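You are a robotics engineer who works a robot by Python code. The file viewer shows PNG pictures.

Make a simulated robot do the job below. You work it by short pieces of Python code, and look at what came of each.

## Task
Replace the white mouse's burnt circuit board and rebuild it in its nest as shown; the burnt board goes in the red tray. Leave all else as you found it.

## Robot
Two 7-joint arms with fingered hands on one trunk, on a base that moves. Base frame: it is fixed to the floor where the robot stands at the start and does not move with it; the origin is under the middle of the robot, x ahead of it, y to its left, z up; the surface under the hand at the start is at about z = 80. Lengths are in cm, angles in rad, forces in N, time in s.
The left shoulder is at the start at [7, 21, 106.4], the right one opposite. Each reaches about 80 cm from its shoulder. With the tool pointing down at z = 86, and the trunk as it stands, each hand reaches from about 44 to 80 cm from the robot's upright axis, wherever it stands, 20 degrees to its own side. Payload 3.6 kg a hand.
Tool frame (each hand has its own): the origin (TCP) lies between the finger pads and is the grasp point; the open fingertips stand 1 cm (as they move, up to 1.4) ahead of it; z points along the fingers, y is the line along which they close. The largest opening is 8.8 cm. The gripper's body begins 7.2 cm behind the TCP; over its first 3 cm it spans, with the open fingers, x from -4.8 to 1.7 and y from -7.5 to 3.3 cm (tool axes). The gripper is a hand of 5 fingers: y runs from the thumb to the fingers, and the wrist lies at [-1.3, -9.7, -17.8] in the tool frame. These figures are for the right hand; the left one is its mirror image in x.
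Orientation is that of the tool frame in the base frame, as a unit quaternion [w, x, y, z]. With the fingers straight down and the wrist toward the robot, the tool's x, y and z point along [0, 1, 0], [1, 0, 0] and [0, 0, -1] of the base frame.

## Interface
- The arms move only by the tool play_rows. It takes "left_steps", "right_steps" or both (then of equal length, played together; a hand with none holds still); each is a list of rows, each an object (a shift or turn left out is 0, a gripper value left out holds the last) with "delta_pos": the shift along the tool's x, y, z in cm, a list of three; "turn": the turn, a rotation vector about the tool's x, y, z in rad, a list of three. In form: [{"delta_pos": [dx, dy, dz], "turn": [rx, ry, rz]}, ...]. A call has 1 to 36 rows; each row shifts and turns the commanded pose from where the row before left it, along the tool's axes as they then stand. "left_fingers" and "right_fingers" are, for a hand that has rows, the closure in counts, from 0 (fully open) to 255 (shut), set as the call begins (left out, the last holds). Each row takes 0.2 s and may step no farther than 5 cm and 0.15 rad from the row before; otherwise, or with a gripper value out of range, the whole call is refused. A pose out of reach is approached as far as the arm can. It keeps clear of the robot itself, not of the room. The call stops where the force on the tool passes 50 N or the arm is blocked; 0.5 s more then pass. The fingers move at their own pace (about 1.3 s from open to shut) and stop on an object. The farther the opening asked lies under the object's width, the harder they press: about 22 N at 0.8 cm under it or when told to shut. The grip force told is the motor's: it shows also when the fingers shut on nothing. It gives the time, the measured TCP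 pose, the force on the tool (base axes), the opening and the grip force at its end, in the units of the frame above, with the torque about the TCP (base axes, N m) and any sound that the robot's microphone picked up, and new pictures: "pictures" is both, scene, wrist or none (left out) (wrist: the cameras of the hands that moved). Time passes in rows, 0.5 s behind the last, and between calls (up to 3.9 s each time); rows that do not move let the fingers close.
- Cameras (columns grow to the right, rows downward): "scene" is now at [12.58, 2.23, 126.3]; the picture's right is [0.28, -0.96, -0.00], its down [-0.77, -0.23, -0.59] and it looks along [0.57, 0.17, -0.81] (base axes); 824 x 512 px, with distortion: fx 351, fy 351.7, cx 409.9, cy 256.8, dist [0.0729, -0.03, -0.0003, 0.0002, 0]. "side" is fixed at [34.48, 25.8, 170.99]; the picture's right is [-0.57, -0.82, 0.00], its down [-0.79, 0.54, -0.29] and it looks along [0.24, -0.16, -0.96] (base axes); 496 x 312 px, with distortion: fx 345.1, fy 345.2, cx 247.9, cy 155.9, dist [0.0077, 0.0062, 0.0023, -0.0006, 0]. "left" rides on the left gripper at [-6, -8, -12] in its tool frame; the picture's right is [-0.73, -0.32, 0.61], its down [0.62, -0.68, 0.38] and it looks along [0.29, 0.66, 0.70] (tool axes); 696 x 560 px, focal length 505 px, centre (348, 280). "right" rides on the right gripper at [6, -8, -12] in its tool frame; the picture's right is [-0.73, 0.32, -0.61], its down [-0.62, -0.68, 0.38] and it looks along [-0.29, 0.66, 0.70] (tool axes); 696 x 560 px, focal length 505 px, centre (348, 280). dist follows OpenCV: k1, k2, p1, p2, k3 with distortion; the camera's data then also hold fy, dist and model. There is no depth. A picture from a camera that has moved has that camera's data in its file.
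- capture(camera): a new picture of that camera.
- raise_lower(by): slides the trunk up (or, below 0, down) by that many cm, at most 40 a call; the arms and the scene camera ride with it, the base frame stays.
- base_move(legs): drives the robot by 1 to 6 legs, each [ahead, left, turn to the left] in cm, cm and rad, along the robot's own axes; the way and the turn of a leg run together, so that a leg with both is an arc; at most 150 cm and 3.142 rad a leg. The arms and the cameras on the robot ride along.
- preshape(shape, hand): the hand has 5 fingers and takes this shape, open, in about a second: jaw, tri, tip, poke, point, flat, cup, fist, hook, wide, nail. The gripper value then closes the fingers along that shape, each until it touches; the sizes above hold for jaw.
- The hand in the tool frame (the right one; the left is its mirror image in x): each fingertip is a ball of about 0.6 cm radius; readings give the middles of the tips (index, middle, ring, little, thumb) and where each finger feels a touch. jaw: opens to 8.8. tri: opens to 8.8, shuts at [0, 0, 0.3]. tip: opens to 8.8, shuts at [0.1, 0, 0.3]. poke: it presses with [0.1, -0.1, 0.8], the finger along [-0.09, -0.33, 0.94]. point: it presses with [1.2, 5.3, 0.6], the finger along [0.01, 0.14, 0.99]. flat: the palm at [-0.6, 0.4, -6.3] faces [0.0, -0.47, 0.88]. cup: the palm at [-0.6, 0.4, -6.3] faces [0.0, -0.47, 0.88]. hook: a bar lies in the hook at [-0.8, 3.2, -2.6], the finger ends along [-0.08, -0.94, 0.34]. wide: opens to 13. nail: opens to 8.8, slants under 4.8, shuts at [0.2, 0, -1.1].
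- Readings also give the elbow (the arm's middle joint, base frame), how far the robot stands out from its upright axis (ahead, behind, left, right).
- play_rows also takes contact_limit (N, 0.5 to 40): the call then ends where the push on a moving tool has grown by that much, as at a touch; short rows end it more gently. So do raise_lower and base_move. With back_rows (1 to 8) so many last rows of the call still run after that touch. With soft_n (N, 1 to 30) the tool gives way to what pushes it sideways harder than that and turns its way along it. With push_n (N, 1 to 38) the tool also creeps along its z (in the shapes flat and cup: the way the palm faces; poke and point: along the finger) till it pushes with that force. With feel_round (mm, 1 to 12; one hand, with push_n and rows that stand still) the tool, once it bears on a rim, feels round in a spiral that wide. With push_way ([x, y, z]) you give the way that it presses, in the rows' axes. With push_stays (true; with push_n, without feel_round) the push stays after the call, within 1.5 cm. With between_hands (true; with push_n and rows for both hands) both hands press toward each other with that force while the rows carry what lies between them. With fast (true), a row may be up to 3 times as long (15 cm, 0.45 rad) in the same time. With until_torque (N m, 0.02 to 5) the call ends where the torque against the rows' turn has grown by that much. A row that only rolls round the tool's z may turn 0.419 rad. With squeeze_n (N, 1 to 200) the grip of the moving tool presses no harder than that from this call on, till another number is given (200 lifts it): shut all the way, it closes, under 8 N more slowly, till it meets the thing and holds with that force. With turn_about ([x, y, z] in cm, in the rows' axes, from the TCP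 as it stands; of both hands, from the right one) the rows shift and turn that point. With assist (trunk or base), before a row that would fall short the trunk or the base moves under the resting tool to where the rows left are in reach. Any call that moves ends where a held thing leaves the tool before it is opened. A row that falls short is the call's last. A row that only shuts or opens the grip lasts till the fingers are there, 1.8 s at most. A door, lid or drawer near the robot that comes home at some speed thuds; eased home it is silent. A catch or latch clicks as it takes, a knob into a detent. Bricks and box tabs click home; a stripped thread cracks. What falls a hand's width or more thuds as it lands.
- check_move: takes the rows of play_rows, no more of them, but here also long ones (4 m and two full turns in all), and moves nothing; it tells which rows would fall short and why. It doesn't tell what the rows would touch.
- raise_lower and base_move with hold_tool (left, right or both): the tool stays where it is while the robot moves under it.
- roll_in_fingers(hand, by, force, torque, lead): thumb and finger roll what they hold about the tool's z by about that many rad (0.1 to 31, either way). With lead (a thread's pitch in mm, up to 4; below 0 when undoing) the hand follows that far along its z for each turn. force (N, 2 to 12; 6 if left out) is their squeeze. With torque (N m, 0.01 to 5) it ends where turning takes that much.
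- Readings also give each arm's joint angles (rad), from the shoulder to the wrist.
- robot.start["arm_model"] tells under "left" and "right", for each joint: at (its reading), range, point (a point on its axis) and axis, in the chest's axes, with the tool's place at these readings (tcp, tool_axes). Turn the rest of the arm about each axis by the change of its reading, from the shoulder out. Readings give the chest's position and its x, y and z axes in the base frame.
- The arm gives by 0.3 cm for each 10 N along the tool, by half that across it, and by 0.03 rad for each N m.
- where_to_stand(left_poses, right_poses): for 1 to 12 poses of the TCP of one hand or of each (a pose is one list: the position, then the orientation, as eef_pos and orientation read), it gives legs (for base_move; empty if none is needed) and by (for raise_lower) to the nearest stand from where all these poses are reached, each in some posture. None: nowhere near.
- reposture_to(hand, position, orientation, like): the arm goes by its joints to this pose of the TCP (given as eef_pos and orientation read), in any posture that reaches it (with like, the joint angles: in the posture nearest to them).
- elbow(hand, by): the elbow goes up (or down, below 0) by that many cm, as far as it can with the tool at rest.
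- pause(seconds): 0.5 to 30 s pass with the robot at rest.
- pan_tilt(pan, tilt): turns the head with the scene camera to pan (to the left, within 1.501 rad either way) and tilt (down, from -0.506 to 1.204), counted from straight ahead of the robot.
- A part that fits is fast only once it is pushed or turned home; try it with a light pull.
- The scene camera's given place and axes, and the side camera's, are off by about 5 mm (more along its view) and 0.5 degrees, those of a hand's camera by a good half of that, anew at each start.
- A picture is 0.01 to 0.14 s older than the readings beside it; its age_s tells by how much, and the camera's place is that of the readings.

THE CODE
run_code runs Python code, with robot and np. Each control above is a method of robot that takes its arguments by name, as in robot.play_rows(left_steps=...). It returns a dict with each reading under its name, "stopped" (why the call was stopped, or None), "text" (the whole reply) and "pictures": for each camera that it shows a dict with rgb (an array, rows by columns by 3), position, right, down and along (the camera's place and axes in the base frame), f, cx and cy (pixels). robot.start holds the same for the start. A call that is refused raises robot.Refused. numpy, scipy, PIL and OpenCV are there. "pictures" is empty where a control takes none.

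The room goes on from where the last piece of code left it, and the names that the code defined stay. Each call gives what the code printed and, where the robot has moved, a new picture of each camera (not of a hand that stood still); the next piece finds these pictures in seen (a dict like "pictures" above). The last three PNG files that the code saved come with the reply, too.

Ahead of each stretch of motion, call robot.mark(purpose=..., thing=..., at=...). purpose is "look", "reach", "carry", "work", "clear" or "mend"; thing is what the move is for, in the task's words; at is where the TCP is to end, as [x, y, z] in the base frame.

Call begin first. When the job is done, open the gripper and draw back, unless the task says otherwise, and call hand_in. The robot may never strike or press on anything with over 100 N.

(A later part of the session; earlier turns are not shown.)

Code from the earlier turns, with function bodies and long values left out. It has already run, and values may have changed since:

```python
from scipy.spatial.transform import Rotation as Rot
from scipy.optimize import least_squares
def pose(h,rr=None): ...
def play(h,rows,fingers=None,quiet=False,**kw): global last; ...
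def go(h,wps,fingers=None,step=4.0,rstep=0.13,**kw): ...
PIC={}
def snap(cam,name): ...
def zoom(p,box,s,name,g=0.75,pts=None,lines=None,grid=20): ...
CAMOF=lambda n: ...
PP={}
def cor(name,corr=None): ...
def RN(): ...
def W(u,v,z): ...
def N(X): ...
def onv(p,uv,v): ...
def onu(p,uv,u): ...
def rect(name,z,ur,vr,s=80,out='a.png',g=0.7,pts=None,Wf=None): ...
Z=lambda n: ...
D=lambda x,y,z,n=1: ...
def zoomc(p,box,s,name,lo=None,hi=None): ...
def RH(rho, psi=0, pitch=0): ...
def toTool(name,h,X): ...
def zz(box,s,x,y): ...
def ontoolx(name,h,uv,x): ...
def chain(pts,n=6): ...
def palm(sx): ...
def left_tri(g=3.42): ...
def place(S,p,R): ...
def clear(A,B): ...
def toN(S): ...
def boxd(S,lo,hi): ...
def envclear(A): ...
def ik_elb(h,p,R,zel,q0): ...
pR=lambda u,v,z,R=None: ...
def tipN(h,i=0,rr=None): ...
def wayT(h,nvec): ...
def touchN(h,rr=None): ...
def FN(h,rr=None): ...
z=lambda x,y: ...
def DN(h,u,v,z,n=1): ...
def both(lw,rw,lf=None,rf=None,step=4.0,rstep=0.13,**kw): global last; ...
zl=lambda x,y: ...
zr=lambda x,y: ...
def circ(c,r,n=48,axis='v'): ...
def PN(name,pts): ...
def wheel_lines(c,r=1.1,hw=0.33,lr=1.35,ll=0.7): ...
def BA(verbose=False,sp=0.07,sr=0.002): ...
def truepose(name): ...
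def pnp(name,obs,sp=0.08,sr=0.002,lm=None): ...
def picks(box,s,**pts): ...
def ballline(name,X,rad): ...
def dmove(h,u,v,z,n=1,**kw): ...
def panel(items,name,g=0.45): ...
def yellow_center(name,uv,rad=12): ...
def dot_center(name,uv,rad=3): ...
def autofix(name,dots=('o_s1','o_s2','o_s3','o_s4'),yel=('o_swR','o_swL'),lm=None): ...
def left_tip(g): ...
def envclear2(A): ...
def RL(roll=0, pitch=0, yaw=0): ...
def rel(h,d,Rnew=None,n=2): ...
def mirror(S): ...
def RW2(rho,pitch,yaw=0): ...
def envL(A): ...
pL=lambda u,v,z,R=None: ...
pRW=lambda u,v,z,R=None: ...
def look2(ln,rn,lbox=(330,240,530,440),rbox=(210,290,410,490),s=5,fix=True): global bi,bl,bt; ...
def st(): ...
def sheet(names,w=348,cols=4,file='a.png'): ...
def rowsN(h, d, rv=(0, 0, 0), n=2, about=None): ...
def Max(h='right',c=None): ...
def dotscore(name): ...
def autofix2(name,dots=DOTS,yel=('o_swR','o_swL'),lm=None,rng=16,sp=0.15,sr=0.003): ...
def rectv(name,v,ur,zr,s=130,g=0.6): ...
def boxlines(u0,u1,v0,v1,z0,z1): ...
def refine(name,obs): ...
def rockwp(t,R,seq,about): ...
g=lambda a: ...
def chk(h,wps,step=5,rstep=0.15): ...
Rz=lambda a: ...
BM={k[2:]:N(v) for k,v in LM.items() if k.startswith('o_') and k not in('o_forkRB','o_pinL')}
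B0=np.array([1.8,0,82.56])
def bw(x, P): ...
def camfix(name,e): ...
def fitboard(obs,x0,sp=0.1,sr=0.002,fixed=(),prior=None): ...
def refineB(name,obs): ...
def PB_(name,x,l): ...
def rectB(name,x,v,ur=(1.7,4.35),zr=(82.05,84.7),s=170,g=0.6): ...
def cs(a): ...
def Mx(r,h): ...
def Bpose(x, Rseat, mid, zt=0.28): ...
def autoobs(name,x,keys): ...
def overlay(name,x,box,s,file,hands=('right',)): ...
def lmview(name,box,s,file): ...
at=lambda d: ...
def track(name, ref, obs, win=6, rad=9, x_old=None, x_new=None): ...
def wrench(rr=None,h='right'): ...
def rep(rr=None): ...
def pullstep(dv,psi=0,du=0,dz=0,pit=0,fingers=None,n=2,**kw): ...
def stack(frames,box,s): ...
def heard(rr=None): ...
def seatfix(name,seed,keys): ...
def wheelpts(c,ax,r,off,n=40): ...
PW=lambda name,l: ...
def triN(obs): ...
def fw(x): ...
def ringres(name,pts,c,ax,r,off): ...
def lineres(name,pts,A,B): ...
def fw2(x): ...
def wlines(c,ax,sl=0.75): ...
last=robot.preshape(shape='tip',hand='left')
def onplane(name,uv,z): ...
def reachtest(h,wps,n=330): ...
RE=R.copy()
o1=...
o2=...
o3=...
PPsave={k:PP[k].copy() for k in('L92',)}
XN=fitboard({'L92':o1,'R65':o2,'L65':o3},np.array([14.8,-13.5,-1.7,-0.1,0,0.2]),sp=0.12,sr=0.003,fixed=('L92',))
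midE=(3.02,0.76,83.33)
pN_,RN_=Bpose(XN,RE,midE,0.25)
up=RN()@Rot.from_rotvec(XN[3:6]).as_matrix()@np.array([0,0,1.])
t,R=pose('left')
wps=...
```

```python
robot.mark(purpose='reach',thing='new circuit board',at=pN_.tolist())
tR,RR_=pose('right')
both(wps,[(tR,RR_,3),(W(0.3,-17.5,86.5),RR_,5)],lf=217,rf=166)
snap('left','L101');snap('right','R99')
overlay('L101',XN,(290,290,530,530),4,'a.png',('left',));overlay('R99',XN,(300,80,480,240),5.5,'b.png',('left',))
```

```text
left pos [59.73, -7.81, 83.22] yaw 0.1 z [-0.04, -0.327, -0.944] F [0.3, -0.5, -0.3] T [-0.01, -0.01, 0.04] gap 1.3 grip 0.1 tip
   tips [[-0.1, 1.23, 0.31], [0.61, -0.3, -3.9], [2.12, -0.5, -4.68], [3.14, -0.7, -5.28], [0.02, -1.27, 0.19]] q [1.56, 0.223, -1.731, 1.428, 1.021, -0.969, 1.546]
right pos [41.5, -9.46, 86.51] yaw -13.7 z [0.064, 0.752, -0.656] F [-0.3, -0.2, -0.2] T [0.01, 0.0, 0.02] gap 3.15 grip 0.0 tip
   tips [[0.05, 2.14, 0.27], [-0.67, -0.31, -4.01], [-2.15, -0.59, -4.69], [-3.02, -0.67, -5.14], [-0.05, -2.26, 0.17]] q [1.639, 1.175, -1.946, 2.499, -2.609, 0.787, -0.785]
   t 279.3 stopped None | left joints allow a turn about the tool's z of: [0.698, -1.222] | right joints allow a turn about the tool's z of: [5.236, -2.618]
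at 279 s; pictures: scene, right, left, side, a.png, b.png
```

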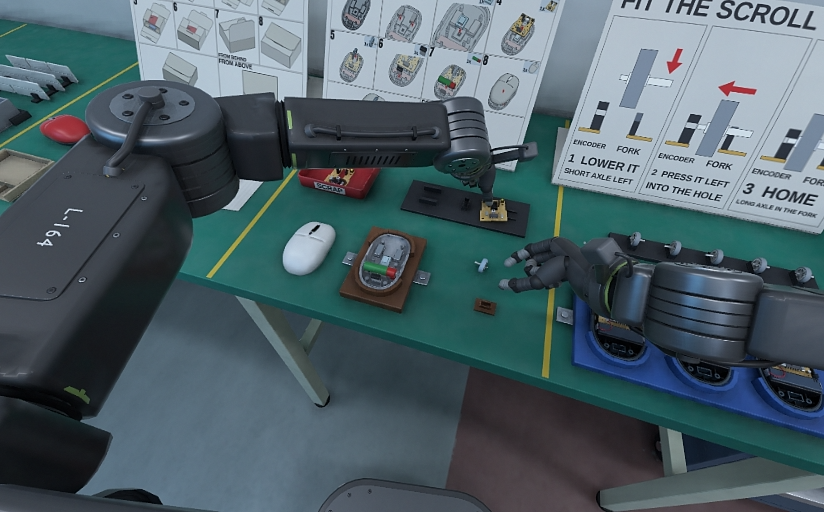

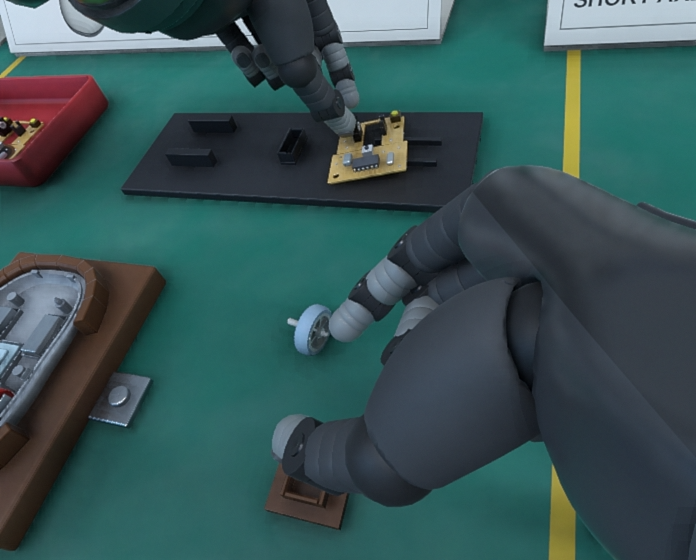

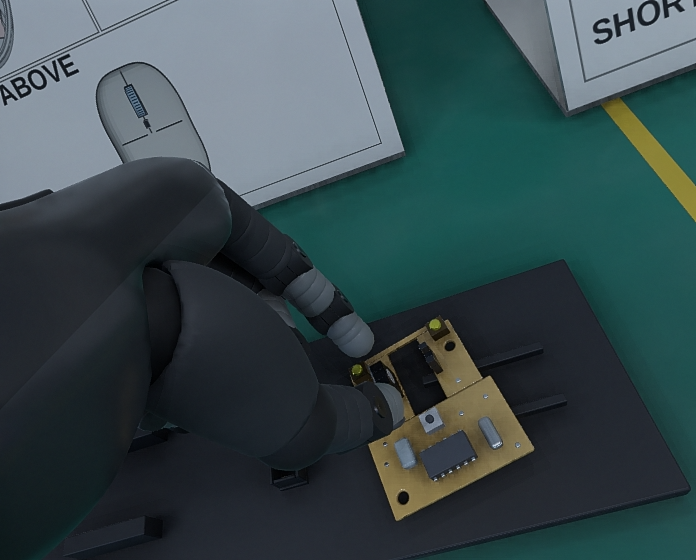

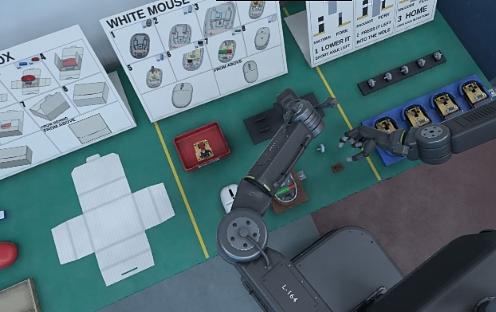

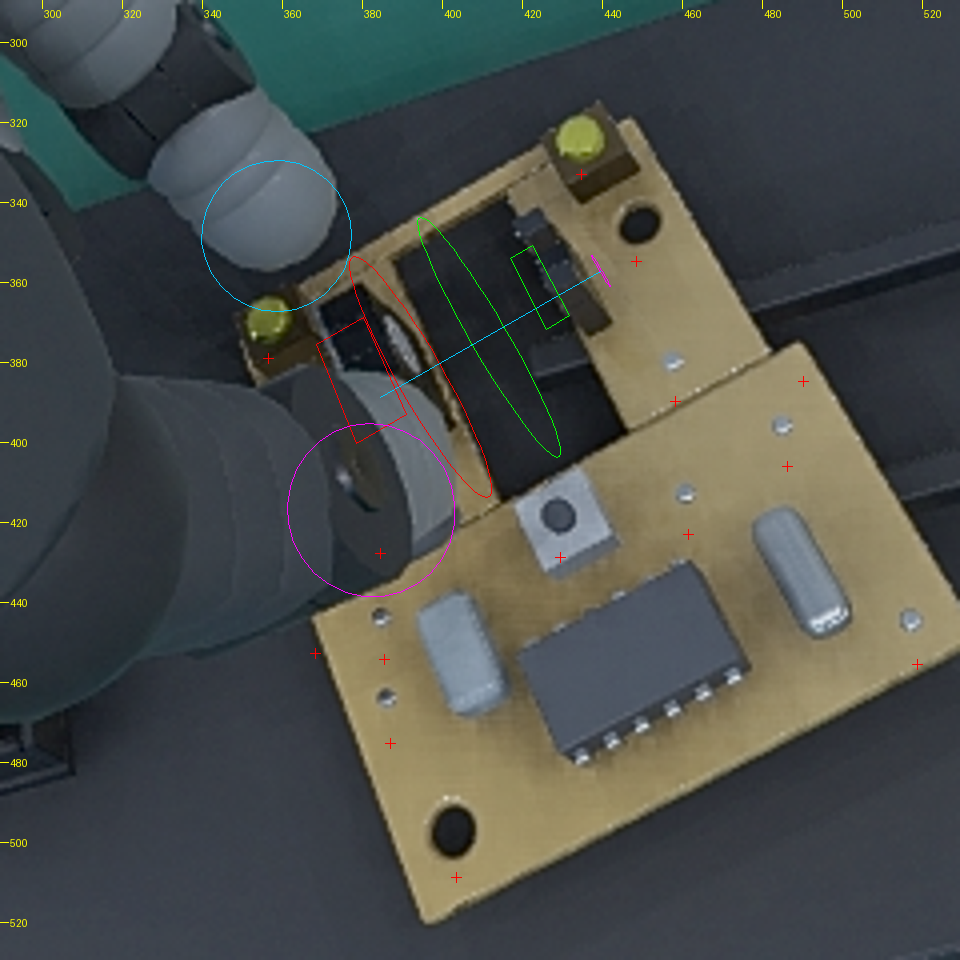

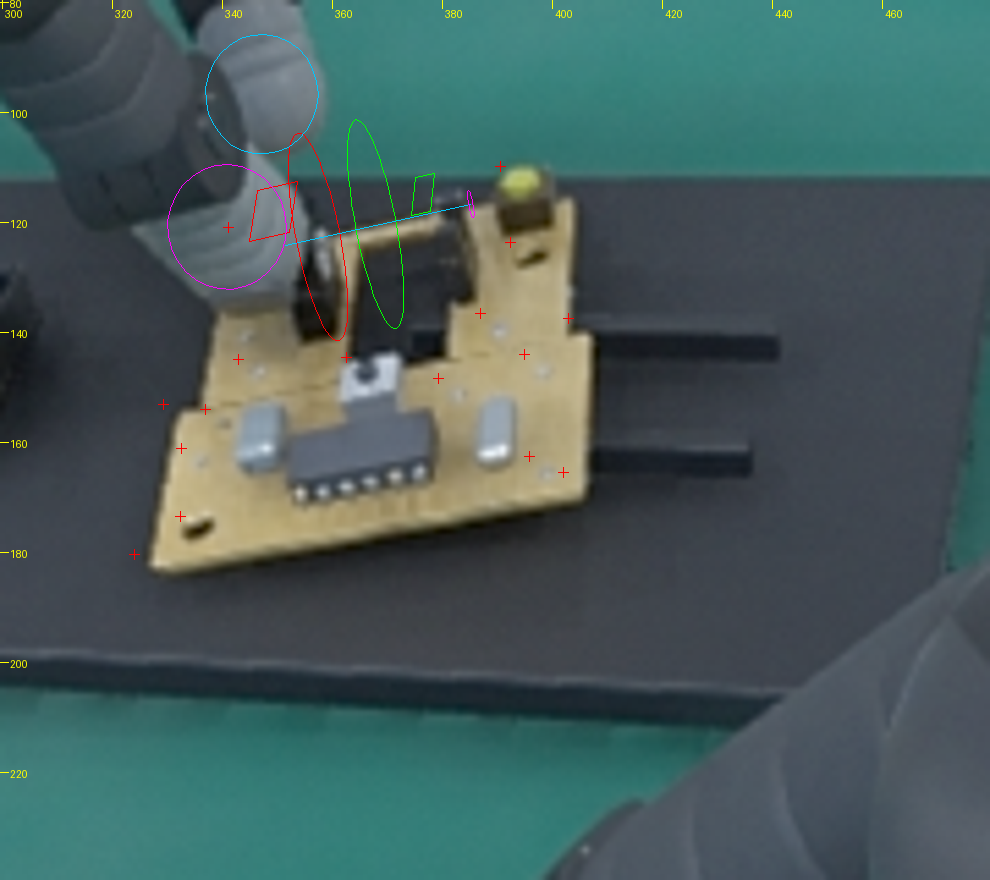

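```python
def handinboard(name,obs,x0):
    # board pose as the (uncorrected) camera sees it -> hand pose in the board's own (seated nest) coordinates
    PP[name]=np.zeros(6)
    f=lambda x:np.r_[np.concatenate([(PB_(name,x,[BM[k]])[0]-uv)/0.4 for k,uv in obs.items()]),(x[3:5]-x0[3:5])/0.02]
    s=least_squares(f,x0,loss='soft_l1');x=s.x
    t,R=truepose(name);Q=Rot.from_rotvec(x[3:6]).as_matrix()
    tb=B0+Q.T@(N(t)-B0-x[:3]);Rb=Q.T@RN().T@R
    print('res',np.abs(s.fun[:-2]).max().round(1),'board',x[:3].round(2),np.degrees(x[3:]).round(1))
    return tb,Rb,x
oH=refineB('L99',picks((290,290),4,swR=(532,123),swL=(194,303),dpi=(486,516),s1=(617,360),s2=(623,497),s4=(731,430),s3=(860,640),l2=(294,622),l3=(295,709),hL=(357,853),hR=(591,214),stR=(755,343),RR=(931,658),RL=(323,955)))
tb0,Rb0,_=handinboard('L99',oH,np.array([0,0,2,0,0,0.]))
oN=refineB('L101',picks((290,290),4,swR=(580,137),swL=(268,317),dpi=(559,515),s1=(673,361),s2=(686,494),s4=(782,426),s3=(911,620),l2=(380,616),l3=(386,697),hL=(453,831),hR=(639,224),stR=(802,341),stL=(312,618),RL=(426,924)))
tb1,Rb1,x1=handinboard('L101',oN,XN)
print('ref',tb0.round(2),'now',tb1.round(2),'rot diff',np.degrees(Rot.from_matrix(Rb0@Rb1.T).as_rotvec()).round(1))
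for tb,Rb,n in((tb0,Rb0,'L99'),(tb1,Rb1,'L101')): print([(tb+Rb@PIC[n]['left_tips'][i]).round(2) for i in(0,4)])
```

```text
res 3.1 board [-0.04  0.19  2.11] [ 1.8  2.1 -1.5]
res 3.5 board [ 15.4  -13.8   -1.25] [-7.1  2.6 10.2]
ref [ 3.08  0.8  83.56] now [ 2.8   1.01 84.76] rot diff [-1.6 -2.   1.2]
[array([ 3.84,  0.63, 83.16]), array([ 2.08,  0.73, 83.29])]
[array([ 4.04,  0.87, 84.5 ]), array([ 1.53,  0.97, 84.55])]
at 279 s; pictures: none, as the robot has not moved
```

```python
def tipsB(tb,Rb,n): return np.array([tb+Rb@PIC[n]['left_tips'][i] for i in(0,4)])
Qn=Rot.from_rotvec(x1[3:6]).as_matrix()
m=tipsB(tb1,Rb1,'L101').mean(0);d=Qn@(np.array([3.06,0.77,84.0])-m)
play('left',DN('left',*d,2)+Z(1),quiet=True)
snap('left','L102')
PP['L102']=np.zeros(6);oN2=track('L102','L101',oN,x_old=x1,x_new=x1,rad=14,win=5);oN2=refineB('L102',oN2);print(list(oN2))
tb1,Rb1,x2=handinboard('L102',oN2,x1);print(tipsB(tb1,Rb1,'L102').round(2))
overlay('L102',x2,(290,290,530,530),4,'a.png',())
```

```text
['swR', 'dpi', 'l2', 'l3', 'hL', 'hR', 'stR', 'stL', 'RL']
res 2.1 board [ 15.36 -13.83  -1.34] [-6.5  2.8 10.2]
[[ 4.39  0.74 83.99]
 [ 1.89  0.85 84.04]]
at 280 s; pictures: scene, left, side, a.png
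```

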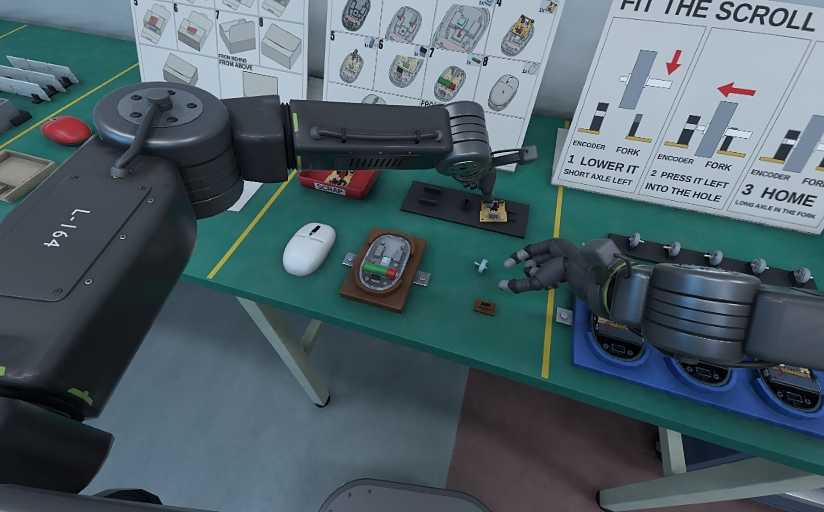

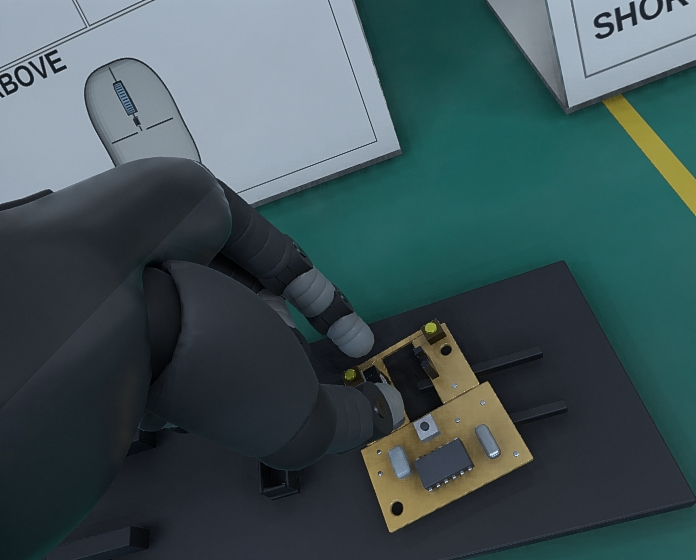

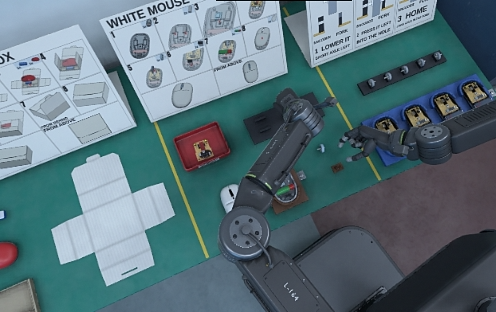

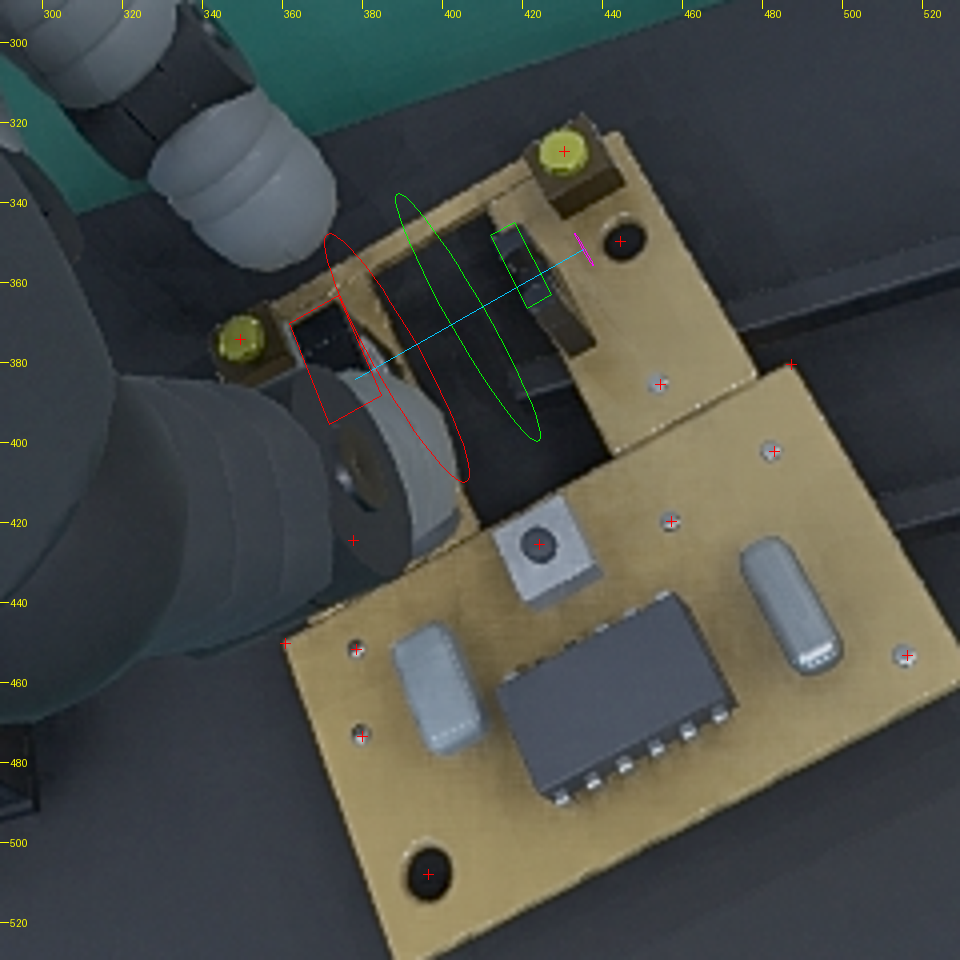

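```python
d=Qn@np.array([-0.08,-0.04,-0.68])
play('left',DN('left',*d,3)+Z(1),contact_limit=3,quiet=True)
print(last['stopped'],FN('left').round(1),touchN('left'))
snap('left','L103');PP['L103']=np.zeros(6)
oN3=refineB('L103',track('L103','L102',oN2,x_old=x2,x_new=x2,rad=12,win=5));print(list(oN3))
tb1,Rb1,x3=handinboard('L103',oN3,x2);T3=tipsB(tb1,Rb1,'L103');print(T3.round(2))
m=T3.mean(0)
if abs(m[1]-0.73)<0.16 and m[2]<83.45:
    play('left',DN('left',*(Qn@np.array([0,0.73-m[1],min(0,83.3-m[2])])),1)+Z(4),255,squeeze_n=6,quiet=True)
    print(last['left_finger_gap'],last['left_gripper_force'],FN('left').round(1),touchN('left'),np.linalg.norm(tipN('left',0)-tipN('left',4)))
snap('left','L104');zoom(PIC['L104'],(290,290,530,530),4,'a.png')
```

```text
None [ 0.1 -0.7 -0.3] []
['swR', 'dpi', 'hL', 'hR', 'stR', 'stL', 'RL']
res 13.9 board [ 15.35 -13.85  -1.35] [-8.2  3.6 10. ]
[[ 4.32  0.66 83.52]
 [ 1.81  0.76 83.53]]
at 282 s; pictures: scene, left, side, a.png
```

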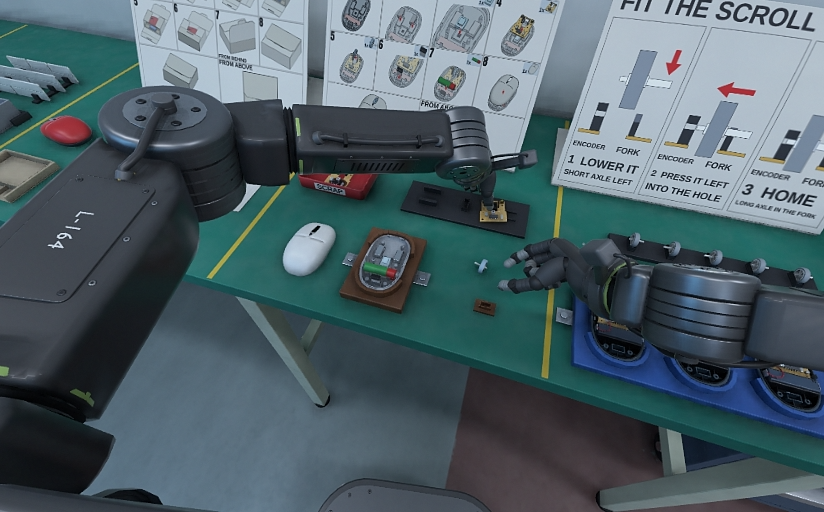

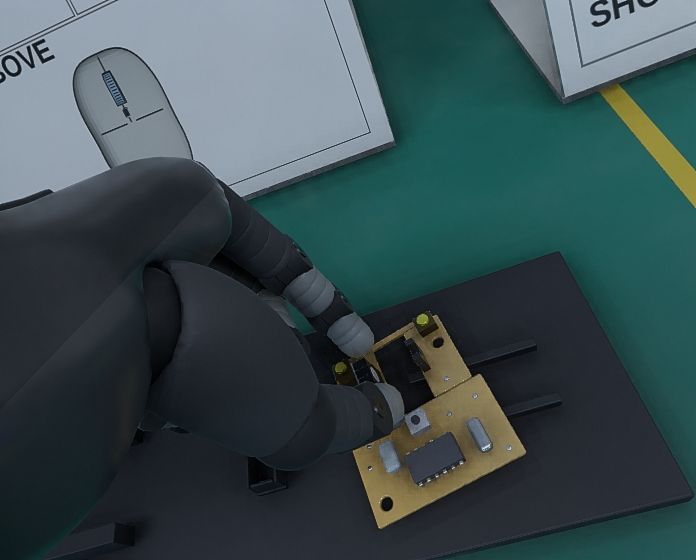

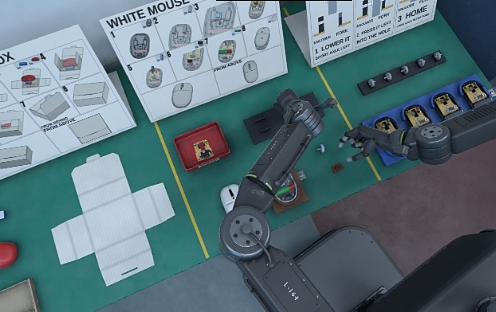

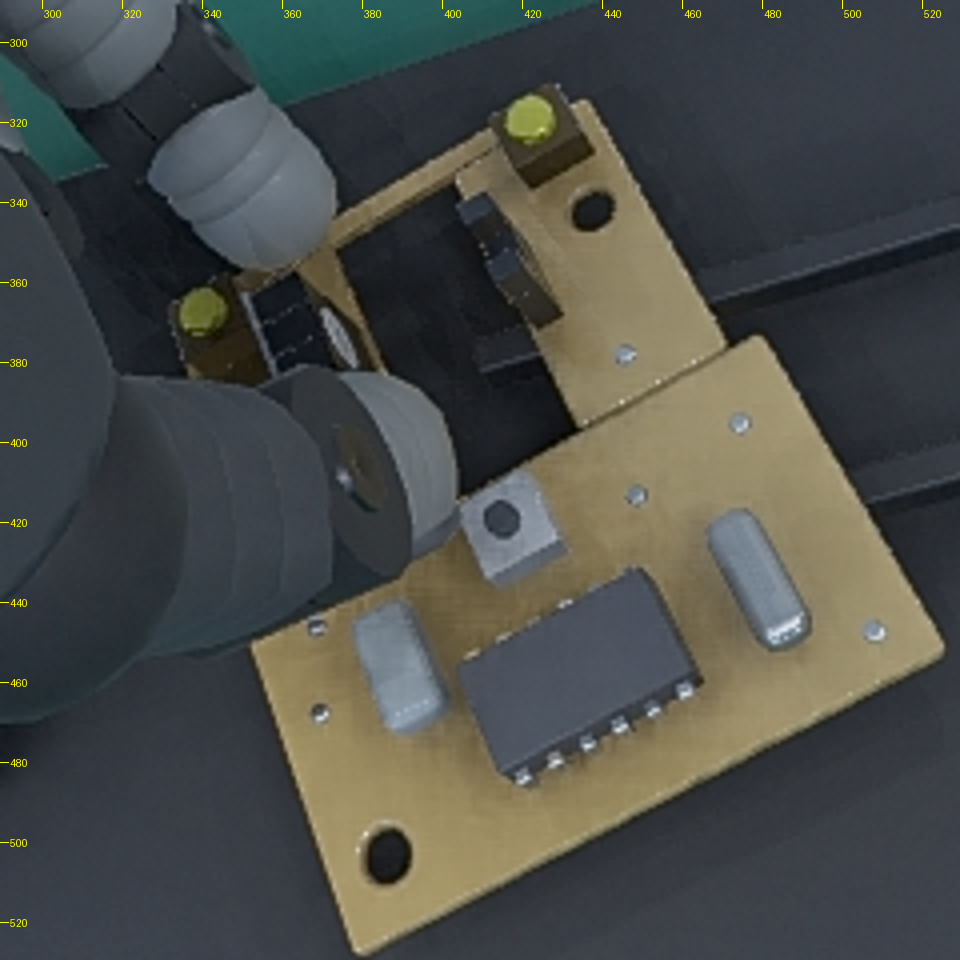

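```python
oN3=refineB('L104',picks((290,290),4,swR=(531,118),swL=(204,312),dpi=(502,519),s1=(626,355),s2=(637,495),s4=(740,423),s3=(874,631),l2=(317,626),l3=(320,713),hL=(388,854),hR=(593,210),stR=(761,334),stL=(250,642),RL=(358,957),RR=(946,652)))
tb1,Rb1,x3=handinboard('L104',oN3,x2);T3=tipsB(tb1,Rb1,'L104');print(T3.round(2));m=T3.mean(0)
dd=np.array([0,0.76-m[1],min(0,83.3-m[2])]);print(dd.round(2))
if np.abs(dd).max()<0.3:
    play('left',DN('left',*(Qn@dd),1)+Z(4),255,squeeze_n=6,quiet=True)
    print(last['left_finger_gap'],last['left_gripper_force'],FN('left').round(1),touchN('left'),np.linalg.norm(tipN('left',0)-tipN('left',4)))
snap('left','L105');zoom(PIC['L105'],(290,290,540,540),4,'a.png')
```

```text
res 12.5 board [ 15.35 -13.84  -1.33] [-7.4  2.5 10.1]
[[ 4.34  0.66 83.44]
 [ 1.84  0.76 83.51]]
[ 0.    0.05 -0.18]
0.65 5.8 [0.3 0.2 1.2] [(0, [18.74, -12.82, 81.57], [-0.27, -0.07, -0.11]), (4, [17.73, -12.88, 81.76], [0.48, 0.05, -0.08])] 1.7688696955965981
at 283 s; pictures: scene, left, side, a.png
```

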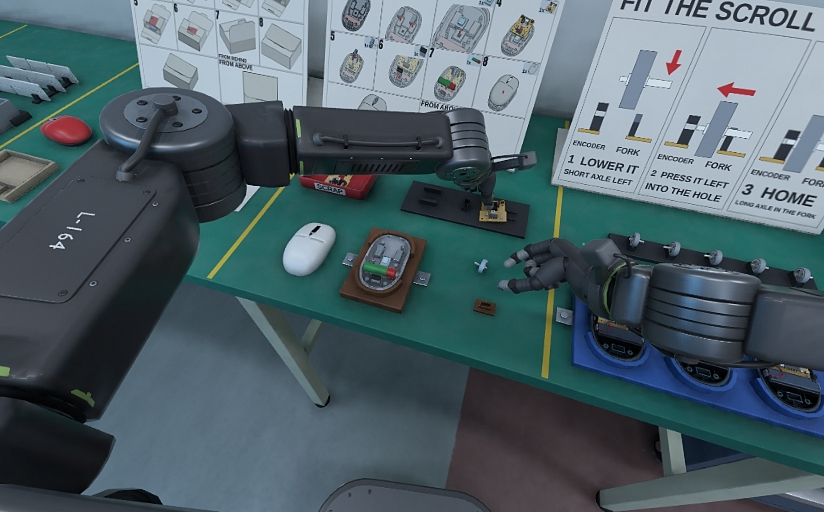

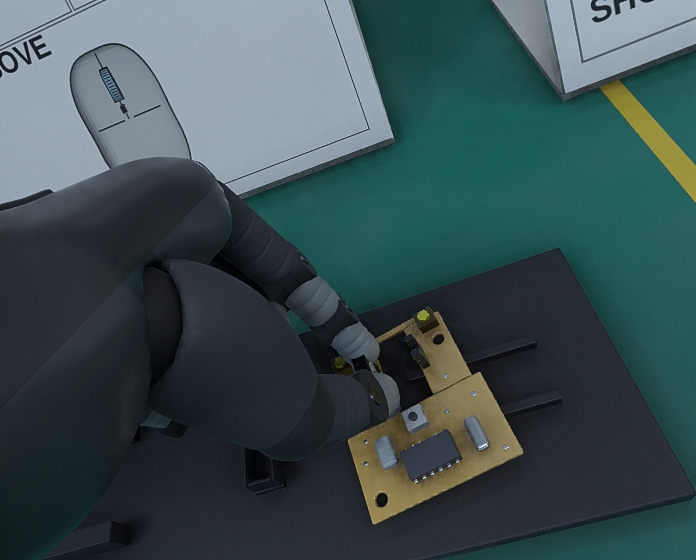

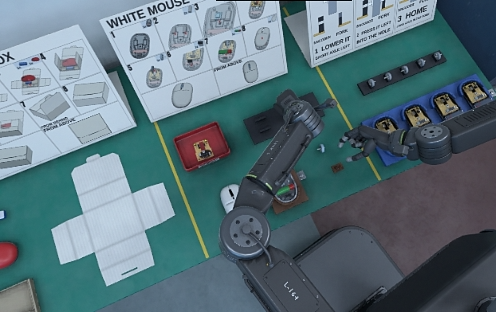

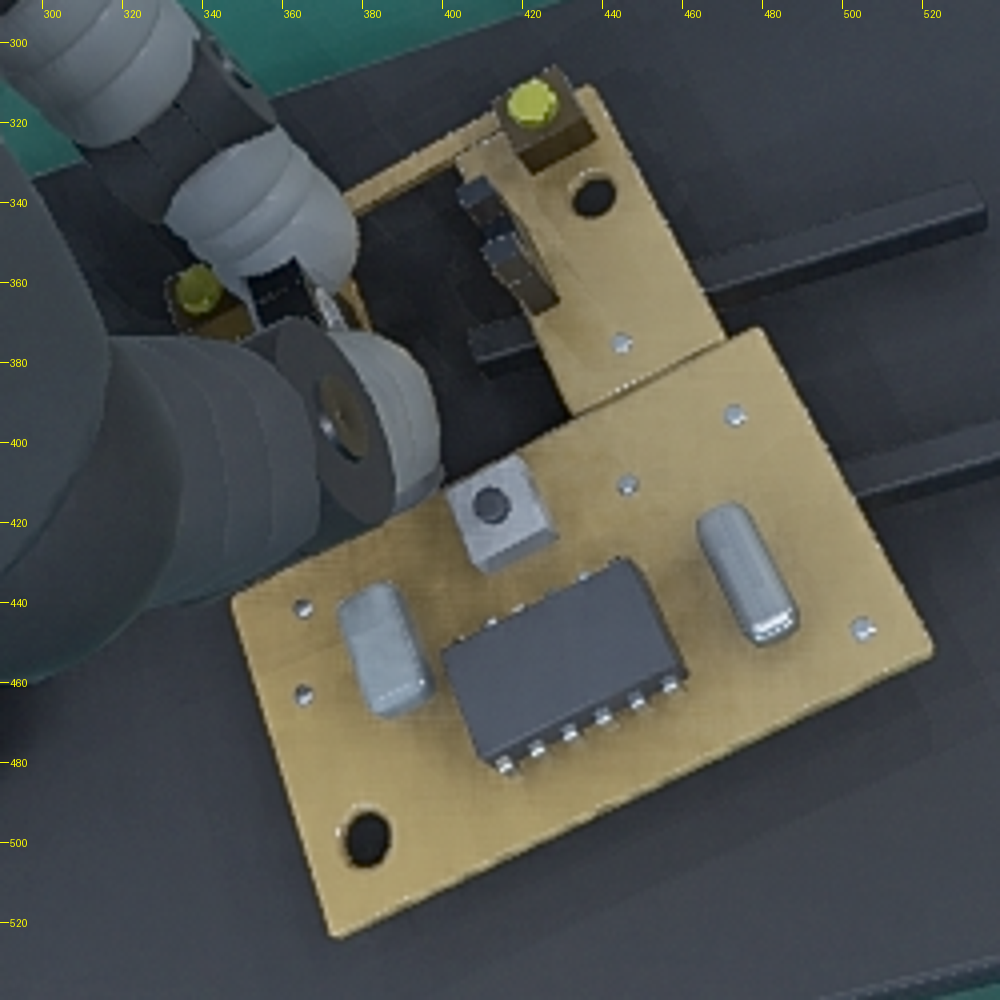

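```python
oG=refineB('L105',picks((290,290),4,swR=(533,103),dpi=(491,505),s1=(622,343),s2=(628,485),s4=(735,415),s3=(863,629),l2=(303,608),l3=(304,694),hL=(367,838),hR=(594,197),stR=(759,327),stL=(231,601),RL=(333,939),RR=(935,650)))
tbG,RbG,xG=handinboard('L105',oG,x3);print({k:(PB_('L105',xG,[BM[k]])[0]-uv).round(1).tolist() for k,uv in oG.items()});print(tbG.round(2),tipsB(tbG,RbG,'L105').round(2))
pS=W(*tbG);RS=RN()@RbG
t,R=pose('left')
robot.mark(purpose='carry',thing='new circuit board',at=pS.tolist())
wps=[(t+[0,0,1.6],R,2),(W(16,-10.5,86),R,2),(W(5,-0.8,86.5),RS,5),(pS+[0,0,2.2],RS,2),(pS+[0,0,1.15],RS,2)]
print(reachtest('left',wps))
go('left',wps,quiet=True);print(last['stopped'],last['left_finger_gap'],N(pose('left')[0]).round(2))
snap('left','L106');snap('right','R100')
print(lmview('L106',(240,240,696,560),2.4,'a.png'));zoom(PIC['R100'],(0,230,180,440),5,'b.png')
```

```text
res 2.9 board [ 15.48 -13.84  -1.31] [-7.2  2.7  8.3]
{'swR': [0.1, -0.1], 'dpi': [-0.1, 0.2], 's1': [0.2, 0.1], 's2': [0.2, 0.0], 's4': [0.2, -0.2], 's3': [-0.0, -0.2], 'l2': [-0.3, -0.6], 'l3': [0.1, -0.3], 'hL': [-0.2, 0.7], 'hR': [-1.1, 0.2], 'stR': [-0.1, 0.0], 'stL': [0.5, -0.1], 'RL': [0.1, 0.1], 'RR': [-0.1, 0.1]}
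[ 3.03  0.86 83.53] [[ 3.79  0.75 83.28]
 [ 2.02  0.81 83.35]]
every row is in reach
None 0.65 [ 2.96  0.86 84.88]
{'nFR': [496.6, 255.1], 'nFL': [291.8, 370.9], 'tLf': [286.4, 536.9], 'bL': [311.6, 558.6], 'tRf': [651.1, 354.6], 'bR': [646.0, 396.2], 'dpi': [406.3, 403.4], 'mNL': [324.2, 247.7], 'wRRo': [632.4, 512.5], 'o_pinL': [401.8, 505.1]}
at 287 s; pictures: scene, left, side, a.png, b.png
```

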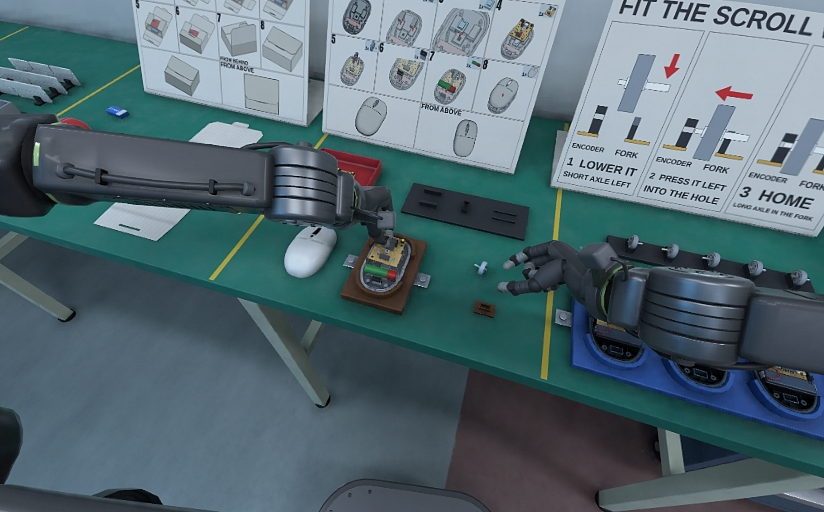

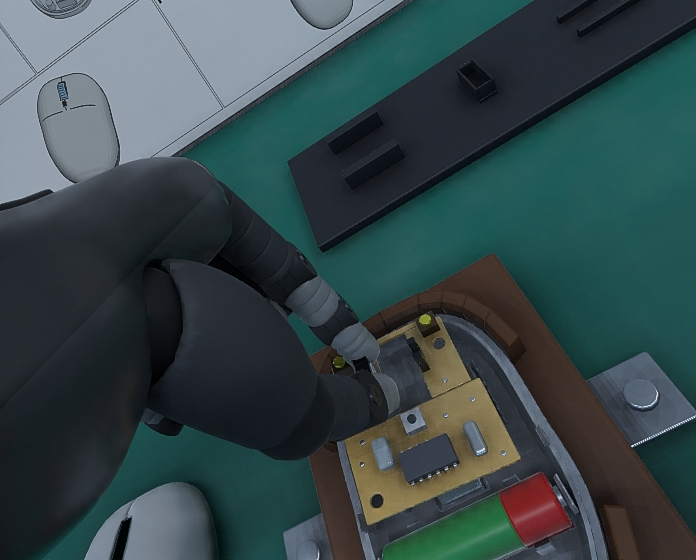

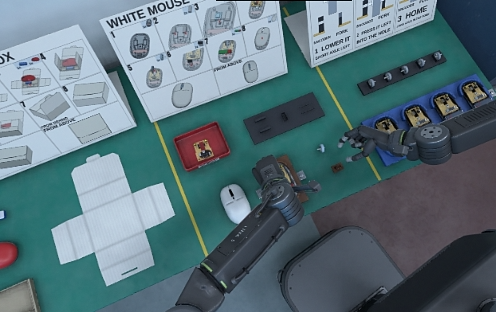

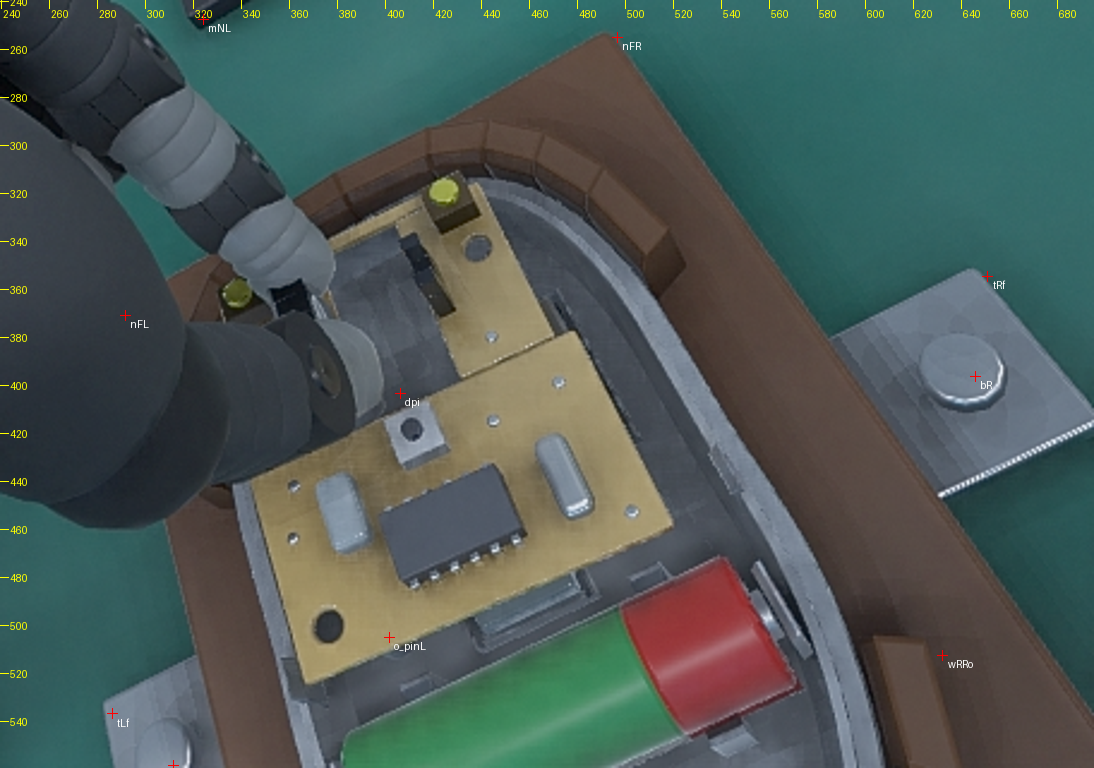

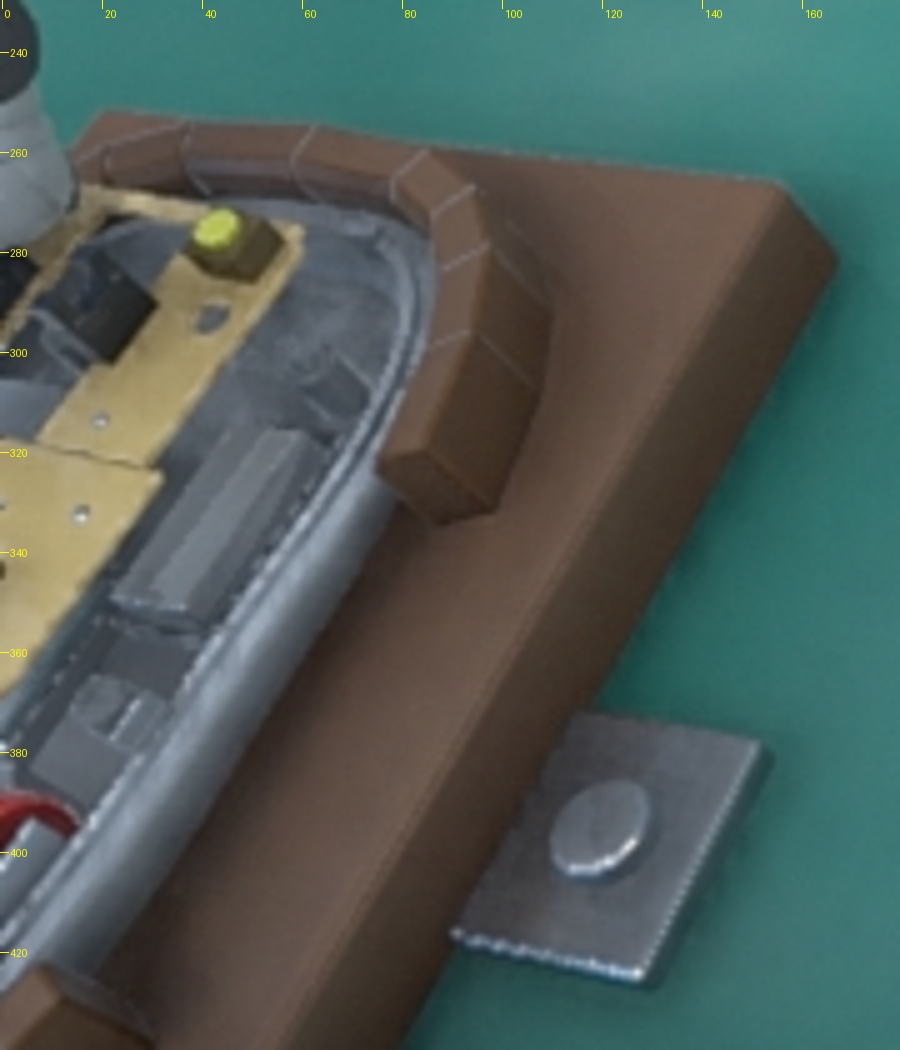

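```python
zoom(PIC['L98'],(240,230,696,560),2.6,'a.png');zoom(PIC['L106'],(240,230,696,560),2.6,'b.png');zoom(PIC['L106'],(290,290,540,540),4,'c.png')
```

```text
at 287 s; pictures: a.png, b.png, c.png
```

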